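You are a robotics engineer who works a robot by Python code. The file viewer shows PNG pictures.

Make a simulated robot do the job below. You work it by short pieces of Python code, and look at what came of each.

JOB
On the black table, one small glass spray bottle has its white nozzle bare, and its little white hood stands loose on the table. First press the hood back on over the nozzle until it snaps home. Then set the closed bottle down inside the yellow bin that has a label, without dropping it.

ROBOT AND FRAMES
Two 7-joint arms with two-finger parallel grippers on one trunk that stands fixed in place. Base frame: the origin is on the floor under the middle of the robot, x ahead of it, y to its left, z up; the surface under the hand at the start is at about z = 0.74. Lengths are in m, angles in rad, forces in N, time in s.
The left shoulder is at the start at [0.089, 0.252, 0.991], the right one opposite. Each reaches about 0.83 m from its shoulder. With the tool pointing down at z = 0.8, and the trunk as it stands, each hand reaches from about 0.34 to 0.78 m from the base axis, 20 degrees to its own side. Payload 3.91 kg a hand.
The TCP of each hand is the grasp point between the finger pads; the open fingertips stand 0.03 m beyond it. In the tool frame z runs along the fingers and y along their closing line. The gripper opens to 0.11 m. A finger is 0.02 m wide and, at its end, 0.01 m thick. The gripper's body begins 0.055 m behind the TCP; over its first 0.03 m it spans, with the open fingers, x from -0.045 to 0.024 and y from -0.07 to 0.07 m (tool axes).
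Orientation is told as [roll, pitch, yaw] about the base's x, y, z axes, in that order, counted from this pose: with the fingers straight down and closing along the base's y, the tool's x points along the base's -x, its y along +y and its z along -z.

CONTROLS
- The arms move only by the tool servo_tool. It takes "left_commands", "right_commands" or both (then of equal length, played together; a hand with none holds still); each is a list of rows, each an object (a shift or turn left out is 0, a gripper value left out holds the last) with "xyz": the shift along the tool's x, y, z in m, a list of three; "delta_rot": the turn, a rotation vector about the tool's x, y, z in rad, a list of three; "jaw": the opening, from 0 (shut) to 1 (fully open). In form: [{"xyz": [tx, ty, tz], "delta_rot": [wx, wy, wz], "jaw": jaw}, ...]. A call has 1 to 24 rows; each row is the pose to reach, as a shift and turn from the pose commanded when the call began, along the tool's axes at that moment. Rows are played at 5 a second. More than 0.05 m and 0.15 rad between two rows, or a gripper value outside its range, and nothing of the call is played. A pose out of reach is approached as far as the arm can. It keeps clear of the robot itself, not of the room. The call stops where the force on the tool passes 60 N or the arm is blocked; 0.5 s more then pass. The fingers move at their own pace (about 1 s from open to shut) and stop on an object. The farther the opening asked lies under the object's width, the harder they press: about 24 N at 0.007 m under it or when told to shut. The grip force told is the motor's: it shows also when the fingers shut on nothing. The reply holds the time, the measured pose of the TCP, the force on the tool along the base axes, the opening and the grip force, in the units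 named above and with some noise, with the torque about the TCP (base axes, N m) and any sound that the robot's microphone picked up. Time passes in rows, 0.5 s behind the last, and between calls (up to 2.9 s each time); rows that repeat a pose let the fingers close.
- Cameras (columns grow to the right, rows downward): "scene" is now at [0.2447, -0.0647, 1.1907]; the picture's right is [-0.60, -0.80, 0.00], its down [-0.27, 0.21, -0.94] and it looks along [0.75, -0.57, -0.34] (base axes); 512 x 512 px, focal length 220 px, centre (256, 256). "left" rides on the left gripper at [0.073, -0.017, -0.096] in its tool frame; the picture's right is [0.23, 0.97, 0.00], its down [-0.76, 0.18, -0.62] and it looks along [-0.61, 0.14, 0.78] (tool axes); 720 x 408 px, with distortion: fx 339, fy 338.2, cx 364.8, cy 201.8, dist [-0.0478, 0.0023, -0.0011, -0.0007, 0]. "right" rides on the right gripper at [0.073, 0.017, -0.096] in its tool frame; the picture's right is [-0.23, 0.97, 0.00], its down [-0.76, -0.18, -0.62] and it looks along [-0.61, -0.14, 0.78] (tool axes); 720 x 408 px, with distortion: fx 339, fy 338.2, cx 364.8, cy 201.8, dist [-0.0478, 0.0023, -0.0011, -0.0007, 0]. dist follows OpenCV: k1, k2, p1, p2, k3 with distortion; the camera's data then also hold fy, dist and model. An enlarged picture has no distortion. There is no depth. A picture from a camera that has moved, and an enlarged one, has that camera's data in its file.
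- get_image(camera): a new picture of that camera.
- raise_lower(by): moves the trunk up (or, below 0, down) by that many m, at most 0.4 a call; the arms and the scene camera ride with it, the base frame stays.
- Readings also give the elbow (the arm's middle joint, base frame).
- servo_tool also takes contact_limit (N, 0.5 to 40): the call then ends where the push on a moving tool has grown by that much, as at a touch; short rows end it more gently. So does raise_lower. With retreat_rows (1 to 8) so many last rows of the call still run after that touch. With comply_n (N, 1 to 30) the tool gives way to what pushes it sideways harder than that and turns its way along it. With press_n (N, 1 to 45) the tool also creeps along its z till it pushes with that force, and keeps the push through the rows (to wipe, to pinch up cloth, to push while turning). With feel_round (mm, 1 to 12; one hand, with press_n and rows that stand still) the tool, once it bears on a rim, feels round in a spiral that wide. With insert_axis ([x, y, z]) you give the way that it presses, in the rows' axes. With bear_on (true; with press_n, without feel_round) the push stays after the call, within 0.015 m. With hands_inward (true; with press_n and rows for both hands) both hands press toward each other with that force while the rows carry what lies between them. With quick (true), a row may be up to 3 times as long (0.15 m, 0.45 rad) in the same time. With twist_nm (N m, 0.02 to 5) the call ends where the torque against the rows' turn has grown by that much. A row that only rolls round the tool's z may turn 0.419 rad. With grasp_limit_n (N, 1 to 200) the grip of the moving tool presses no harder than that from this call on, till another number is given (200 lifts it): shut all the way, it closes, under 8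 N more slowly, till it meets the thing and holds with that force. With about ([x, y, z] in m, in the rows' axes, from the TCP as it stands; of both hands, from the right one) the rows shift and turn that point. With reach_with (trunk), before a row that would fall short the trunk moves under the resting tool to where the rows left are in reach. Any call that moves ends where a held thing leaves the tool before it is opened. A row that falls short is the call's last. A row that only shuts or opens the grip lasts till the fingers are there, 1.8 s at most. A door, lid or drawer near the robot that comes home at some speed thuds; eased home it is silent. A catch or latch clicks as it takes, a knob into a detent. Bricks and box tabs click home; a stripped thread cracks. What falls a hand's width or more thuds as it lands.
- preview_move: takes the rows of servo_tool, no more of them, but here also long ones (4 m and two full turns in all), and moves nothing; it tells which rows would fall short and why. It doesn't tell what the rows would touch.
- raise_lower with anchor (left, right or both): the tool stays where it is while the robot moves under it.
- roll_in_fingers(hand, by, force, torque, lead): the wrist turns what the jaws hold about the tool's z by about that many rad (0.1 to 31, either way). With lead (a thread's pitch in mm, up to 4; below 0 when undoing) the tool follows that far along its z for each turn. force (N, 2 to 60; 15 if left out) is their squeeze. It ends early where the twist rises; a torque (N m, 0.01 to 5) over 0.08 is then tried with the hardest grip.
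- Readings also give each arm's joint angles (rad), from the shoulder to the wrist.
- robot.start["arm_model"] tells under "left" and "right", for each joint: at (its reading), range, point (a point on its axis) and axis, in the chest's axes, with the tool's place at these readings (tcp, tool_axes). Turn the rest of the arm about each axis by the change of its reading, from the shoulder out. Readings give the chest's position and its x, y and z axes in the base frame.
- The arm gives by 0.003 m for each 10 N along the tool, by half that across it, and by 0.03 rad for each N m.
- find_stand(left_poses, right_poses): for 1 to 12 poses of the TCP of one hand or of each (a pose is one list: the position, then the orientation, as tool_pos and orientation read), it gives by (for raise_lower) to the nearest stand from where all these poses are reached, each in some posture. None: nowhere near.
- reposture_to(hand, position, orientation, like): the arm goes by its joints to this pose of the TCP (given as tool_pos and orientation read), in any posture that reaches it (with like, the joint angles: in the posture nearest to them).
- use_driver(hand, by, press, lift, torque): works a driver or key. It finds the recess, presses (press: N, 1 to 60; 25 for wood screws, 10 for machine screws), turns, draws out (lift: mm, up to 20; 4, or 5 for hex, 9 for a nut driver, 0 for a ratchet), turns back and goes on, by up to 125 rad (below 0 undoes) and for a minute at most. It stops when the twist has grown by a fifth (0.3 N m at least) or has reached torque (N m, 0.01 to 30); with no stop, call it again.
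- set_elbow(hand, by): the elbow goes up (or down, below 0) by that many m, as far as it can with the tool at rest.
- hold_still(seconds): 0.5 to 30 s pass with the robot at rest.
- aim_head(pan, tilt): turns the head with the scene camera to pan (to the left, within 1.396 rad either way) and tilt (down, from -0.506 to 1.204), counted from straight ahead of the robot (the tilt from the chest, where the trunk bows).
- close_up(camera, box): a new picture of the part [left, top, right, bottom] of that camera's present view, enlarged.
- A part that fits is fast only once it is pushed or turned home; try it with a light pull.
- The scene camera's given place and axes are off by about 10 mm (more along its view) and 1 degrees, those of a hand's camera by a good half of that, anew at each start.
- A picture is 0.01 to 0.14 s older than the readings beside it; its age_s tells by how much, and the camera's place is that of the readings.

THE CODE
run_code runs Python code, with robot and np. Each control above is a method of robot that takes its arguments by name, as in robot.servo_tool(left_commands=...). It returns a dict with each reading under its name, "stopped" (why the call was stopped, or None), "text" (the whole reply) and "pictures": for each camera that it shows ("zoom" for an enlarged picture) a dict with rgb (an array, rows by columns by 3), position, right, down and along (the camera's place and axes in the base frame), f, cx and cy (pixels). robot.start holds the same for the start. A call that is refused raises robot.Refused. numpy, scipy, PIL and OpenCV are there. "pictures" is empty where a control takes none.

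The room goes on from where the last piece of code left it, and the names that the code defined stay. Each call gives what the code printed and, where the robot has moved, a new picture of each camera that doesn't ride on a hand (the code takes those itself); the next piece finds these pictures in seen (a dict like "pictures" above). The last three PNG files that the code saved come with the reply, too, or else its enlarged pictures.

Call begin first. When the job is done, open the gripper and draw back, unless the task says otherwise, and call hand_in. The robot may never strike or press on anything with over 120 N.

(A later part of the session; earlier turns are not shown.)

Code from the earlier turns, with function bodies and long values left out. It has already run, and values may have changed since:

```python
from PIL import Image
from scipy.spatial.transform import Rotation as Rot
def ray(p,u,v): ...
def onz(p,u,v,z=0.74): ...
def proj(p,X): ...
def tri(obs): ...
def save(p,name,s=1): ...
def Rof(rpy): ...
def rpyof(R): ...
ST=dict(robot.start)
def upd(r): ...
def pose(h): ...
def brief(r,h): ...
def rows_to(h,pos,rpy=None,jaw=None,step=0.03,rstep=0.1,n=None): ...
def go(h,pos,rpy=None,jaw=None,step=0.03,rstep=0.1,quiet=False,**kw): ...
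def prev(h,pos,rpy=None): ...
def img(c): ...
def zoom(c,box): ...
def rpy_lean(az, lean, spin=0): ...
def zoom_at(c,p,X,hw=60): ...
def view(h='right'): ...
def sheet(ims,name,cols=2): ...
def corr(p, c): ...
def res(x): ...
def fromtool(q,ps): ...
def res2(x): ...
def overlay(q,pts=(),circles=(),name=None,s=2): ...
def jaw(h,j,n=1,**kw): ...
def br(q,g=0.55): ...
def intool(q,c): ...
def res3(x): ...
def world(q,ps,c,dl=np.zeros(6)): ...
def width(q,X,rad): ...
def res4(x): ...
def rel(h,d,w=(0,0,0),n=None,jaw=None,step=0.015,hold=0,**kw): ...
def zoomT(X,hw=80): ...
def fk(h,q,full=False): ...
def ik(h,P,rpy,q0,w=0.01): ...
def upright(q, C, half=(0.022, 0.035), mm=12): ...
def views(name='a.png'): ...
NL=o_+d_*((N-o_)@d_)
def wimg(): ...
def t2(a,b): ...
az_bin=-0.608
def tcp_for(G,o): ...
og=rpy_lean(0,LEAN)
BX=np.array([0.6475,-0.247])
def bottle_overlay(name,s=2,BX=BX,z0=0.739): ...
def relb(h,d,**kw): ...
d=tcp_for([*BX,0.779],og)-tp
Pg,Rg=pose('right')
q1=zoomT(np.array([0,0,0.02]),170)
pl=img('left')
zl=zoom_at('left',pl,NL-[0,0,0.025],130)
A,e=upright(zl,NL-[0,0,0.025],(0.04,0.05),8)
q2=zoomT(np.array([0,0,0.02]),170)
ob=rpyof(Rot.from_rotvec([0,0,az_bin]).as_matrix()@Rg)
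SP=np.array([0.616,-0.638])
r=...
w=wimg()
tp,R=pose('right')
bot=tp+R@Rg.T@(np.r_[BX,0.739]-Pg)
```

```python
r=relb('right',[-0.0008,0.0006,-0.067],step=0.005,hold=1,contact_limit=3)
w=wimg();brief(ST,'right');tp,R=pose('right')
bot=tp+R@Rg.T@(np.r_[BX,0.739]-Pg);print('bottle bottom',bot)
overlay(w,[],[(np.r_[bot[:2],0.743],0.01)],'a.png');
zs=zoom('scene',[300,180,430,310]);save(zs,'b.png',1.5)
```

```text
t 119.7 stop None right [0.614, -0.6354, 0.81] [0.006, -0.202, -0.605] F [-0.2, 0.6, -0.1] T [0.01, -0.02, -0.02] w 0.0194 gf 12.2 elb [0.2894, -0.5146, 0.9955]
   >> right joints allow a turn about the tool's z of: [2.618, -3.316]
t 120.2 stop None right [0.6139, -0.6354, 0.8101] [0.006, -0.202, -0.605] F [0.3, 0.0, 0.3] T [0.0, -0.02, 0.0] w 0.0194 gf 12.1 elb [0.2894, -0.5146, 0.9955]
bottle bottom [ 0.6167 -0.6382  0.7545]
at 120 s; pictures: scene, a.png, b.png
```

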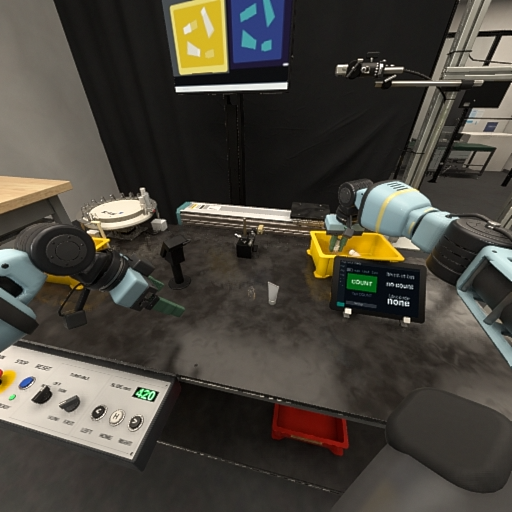

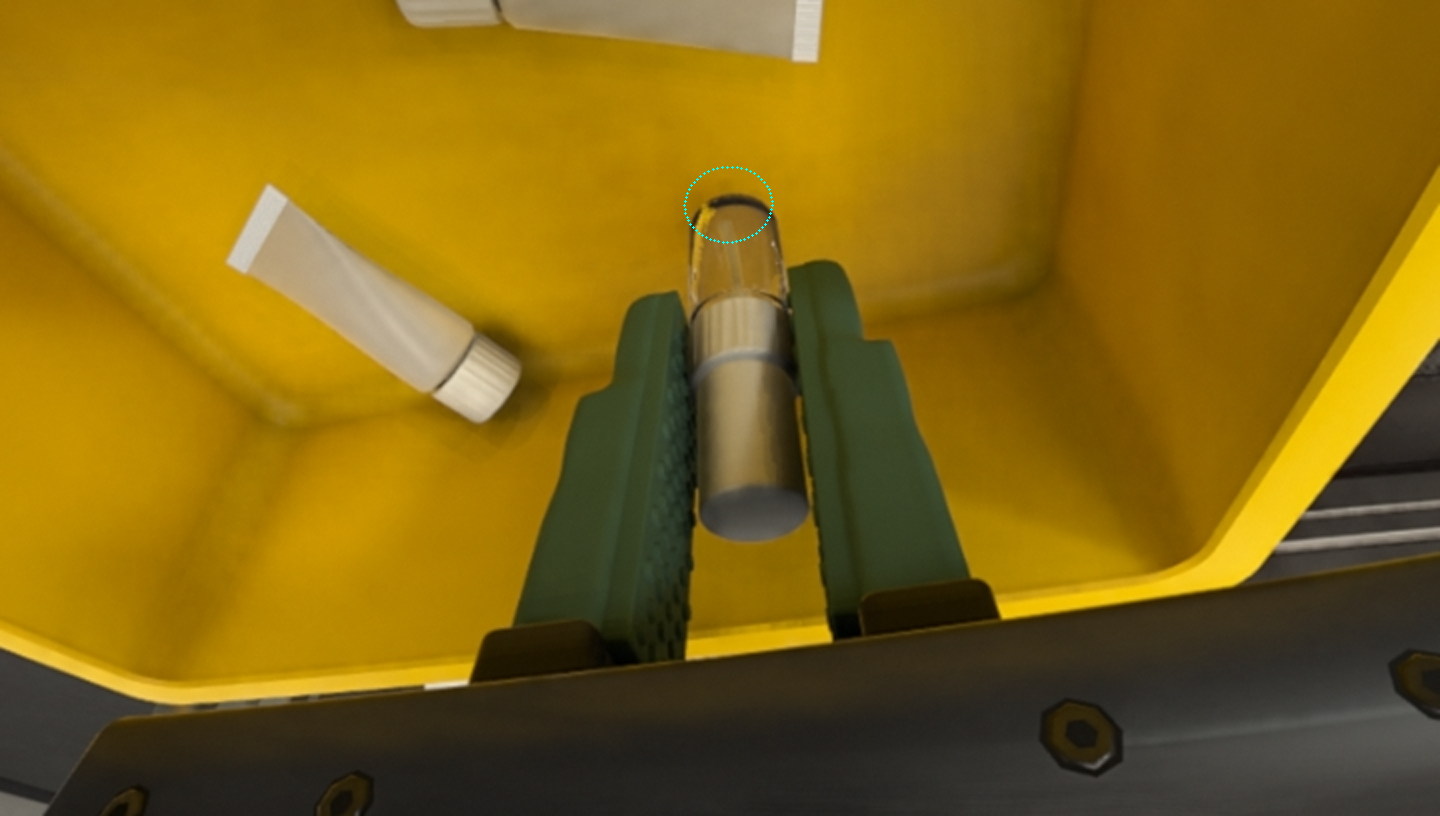

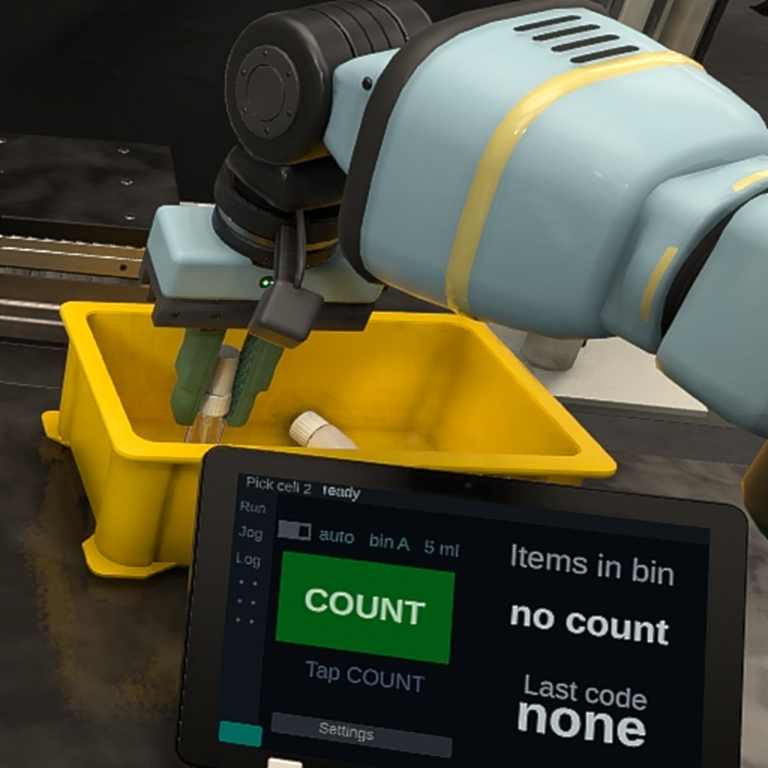

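```python
r0=upd(robot.hold_still(seconds=1));print(r0['right_mean force'])
r=relb('right',[0,0,-0.018],step=0.001,hold=2,contact_limit=2)
r=upd(robot.hold_still(seconds=1));brief(r,'right');print(r['right_mean force'])
q3=zoomT(np.array([0,0,0.02]),170)
sheet([br(q2,0.7),br(q3,0.7)],'a.png')
```

```text
[-0.06, 0.11, -0.31]
t 124.0 stop stopped in row 12 (right hand): the force on the tool changed by as much as was asked; the commanded pose now lies on the row's line, as far along as the tool got right [0.6126, -0.6348, 0.8021] [0.006, -0.202, -0.605] F [-0.1, -0.3, 0.9] T [-0.02, -0.01, -0.04] w 0.0194 gf 12.0 elb [0.2899, -0.5145, 0.9885]
   >> right joints allow a turn about the tool's z of: [2.618, -3.316]
   >> stopped in row 12 (right hand): the force on the tool changed by as much as was asked; the commanded pose now lies on the row's line, as far along as the tool got
t 125.0 stop None right [0.6126, -0.6348, 0.802] [0.004, -0.202, -0.605] F [0.2, -0.1, 0.1] T [0.0, 0.02, 0.0] w 0.0194 gf 11.6 elb [0.2899, -0.5145, 0.9885]
[-0.03, 0.12, 0.21]
at 125 s; pictures: scene, a.png
```

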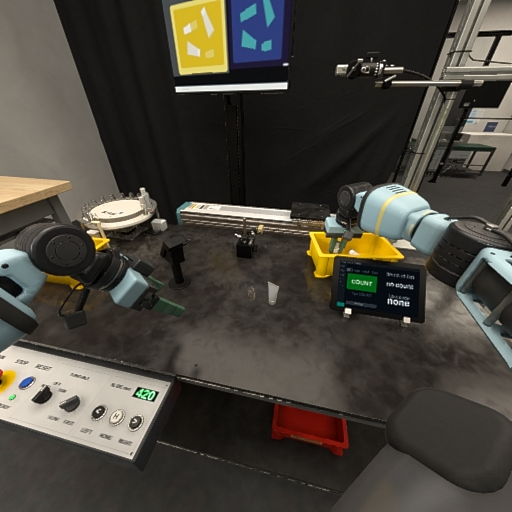

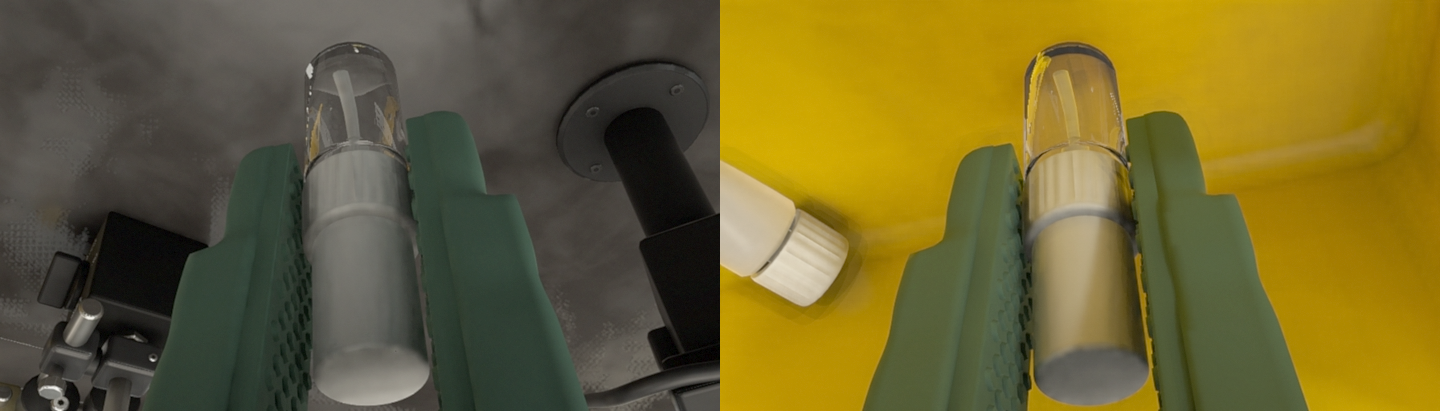

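```python
r=relb('right',[0,0,-0.0008],step=0.001,hold=3)
r=upd(robot.hold_still(seconds=1));f=r['right_mean force'];print(f,r['right_tool_pos'])
if f[2]>1.2:
    r=relb('right',[0,0,0.0006],step=0.001,hold=2)
    r=upd(robot.hold_still(seconds=1));print(r['right_mean force'],r['right_tool_pos'])
    r=jaw('right',0.23,2)
    r=jaw('right',0.38,2)
q3=zoomT(np.array([0,0,0.02]),170);save(q3,'a.png',1.5)
```

```text
t 125.9 stop None right [0.6129, -0.6355, 0.8019] [0.004, -0.204, -0.605] F [0.7, -0.3, 3.0] T [-0.05, -0.03, 0.02] w 0.0194 gf 11.9 elb [0.2899, -0.5145, 0.9885]
   >> right joints allow a turn about the tool's z of: [2.618, -3.316]
[0.53, -0.13, 2.48] [0.6128, -0.6355, 0.8019]
t 127.6 stop None right [0.6127, -0.6354, 0.802] [0.006, -0.202, -0.605] F [-0.2, 0.3, 0.2] T [-0.01, 0.0, 0.0] w 0.0194 gf 12.1 elb [0.2899, -0.5145, 0.9885]
   >> right joints allow a turn about the tool's z of: [2.618, -3.316]
[0.09, 0.13, 0.59] [0.6127, -0.6354, 0.8021]
t 129.8 stop None right [0.6128, -0.6363, 0.8004] [0.004, -0.202, -0.605] F [0.3, 0.0, -1.0] T [-0.01, -0.02, -0.01] w 0.0252 gf 0.1 elb [0.2891, -0.5145, 0.9914]
   >> right joints allow a turn about the tool's z of: [2.618, -3.316]
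t 130.6 stop None right [0.6128, -0.6363, 0.8004] [0.004, -0.202, -0.605] F [0.6, -0.2, -0.3] T [0.02, 0.0, 0.01] w 0.0413 gf 0.2 elb [0.2891, -0.5145, 0.9914]
   >> right joints allow a turn about the tool's z of: [2.618, -3.316]
at 131 s; pictures: scene, a.png
```

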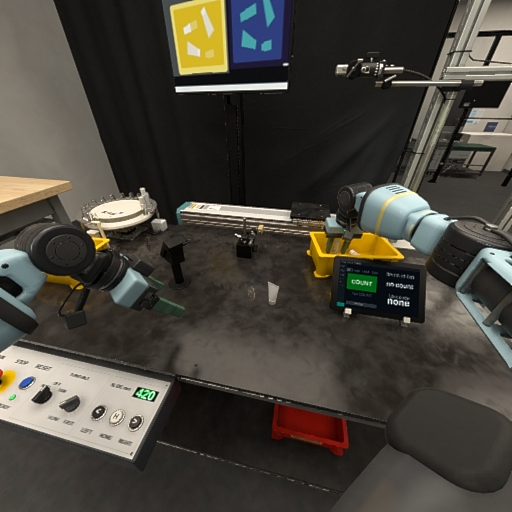

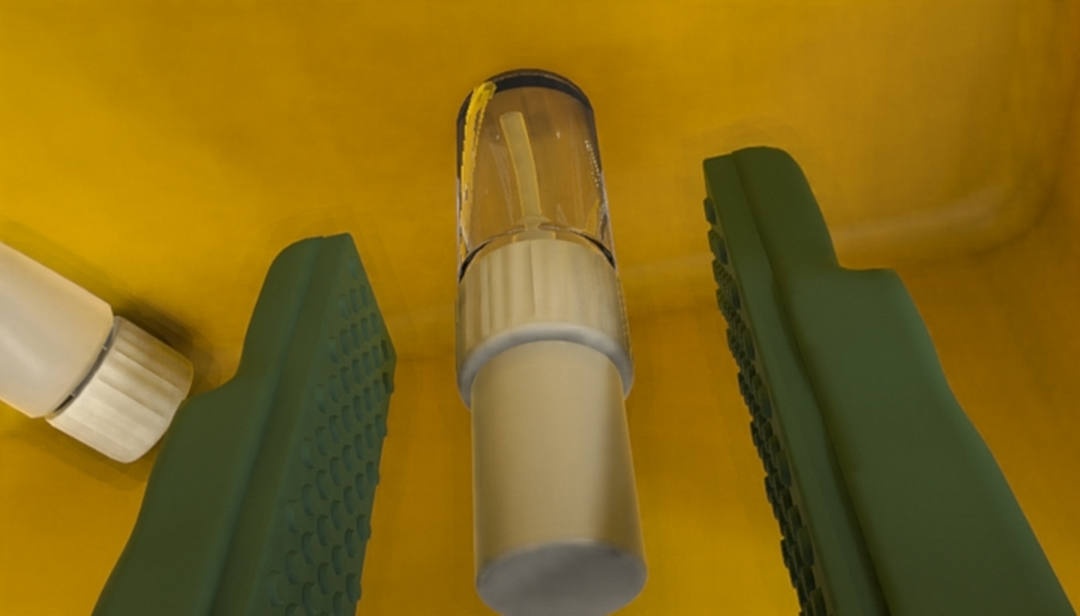

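```python
r=relb('right',[0,0,0.06],step=0.006,contact_limit=3)
r=relb('right',[0,0,0.09],step=0.015)
r=go('right',[0.54,-0.55,0.98],rpy_lean(az_bin,0.1),step=0.02,jaw=1.0)
r=go('left',[0.55,0.03,0.99],rpy_lean(-1.4,0.6),step=0.02,jaw=1.0)
r=upd(robot.hold_still(seconds=2))
w=wimg();save(w,'a.png',1.5)
zf=zoom_at('right',w,[0.616,-0.638,0.78],90);save(zf,'b.png',1.5)
zs=zoom('scene',[200,200,440,340]);save(zs,'c.png',2)
```

```text
t 133.4 stop None right [0.6133, -0.6348, 0.8606] [0.004, -0.202, -0.605] F [-0.4, 0.2, 0.1] T [0.02, -0.02, 0.01] w 0.0413 gf 0.0 elb [0.2909, -0.5164, 1.0131]
   >> right joints allow a turn about the tool's z of: [2.618, -3.316]
t 135.1 stop None right [0.6132, -0.6344, 0.9514] [0.006, -0.202, -0.605] F [-0.4, -0.8, 0.1] T [0.02, -0.03, 0.03] w 0.0413 gf 0.1 elb [0.3063, -0.4976, 1.0531]
   >> right joints allow a turn about the tool's z of: [2.618, -3.316]
t 136.8 stop None right [0.5398, -0.5497, 0.9798] [-0.004, -0.099, -0.609] F [-0.1, -0.1, -0.4] T [0.05, -0.03, 0.02] w 0.1098 gf 0.1 elb [0.24, -0.5447, 1.0444]
   >> right joints allow a turn about the tool's z of: [2.269, -3.665]
t 138.9 stop None left [0.5478, 0.0319, 0.99] [-0.003, -0.602, -1.398] F [0.1, -0.1, 0.0] T [0.03, 0.01, 0.02] w 0.1103 gf 0.0 elb [0.3897, 0.3871, 1.0248]
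   >> left joints allow a turn about the tool's z of: [2.793, -3.316]
at 141 s; pictures: scene, a.png, b.png, c.png
```

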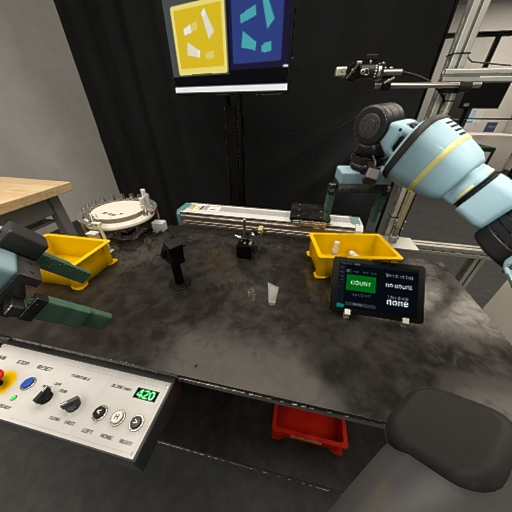

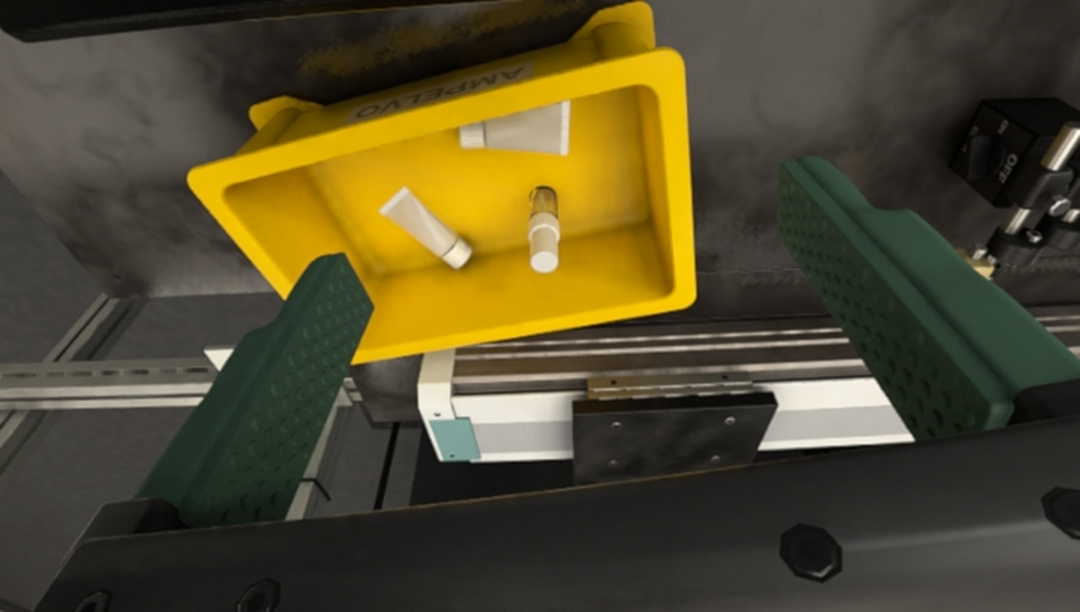

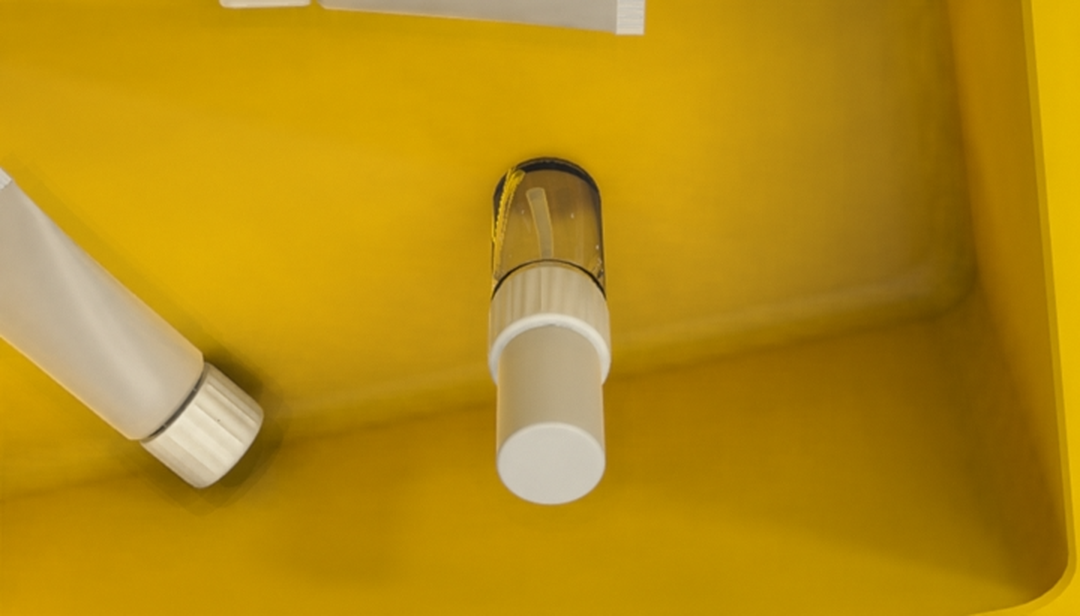

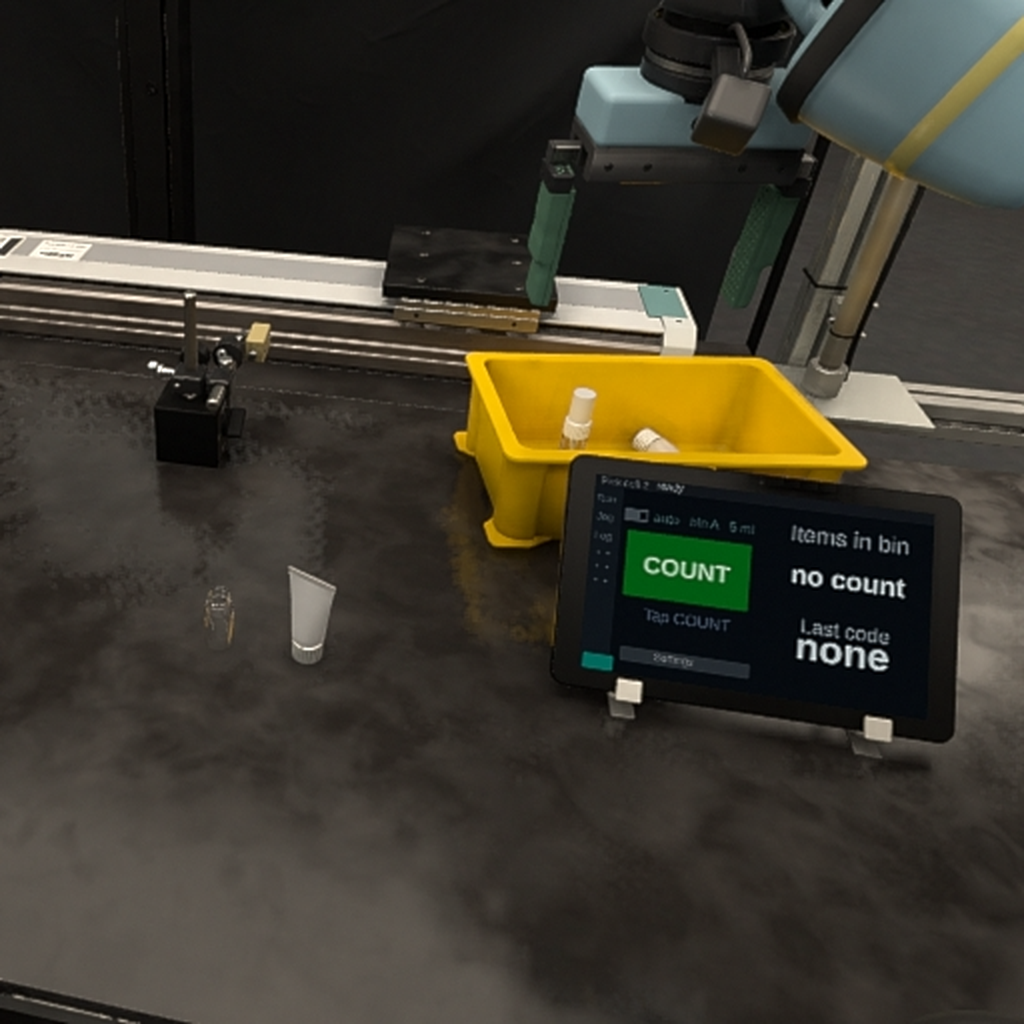

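Request:
hand_in()

```text
Handed in.
```

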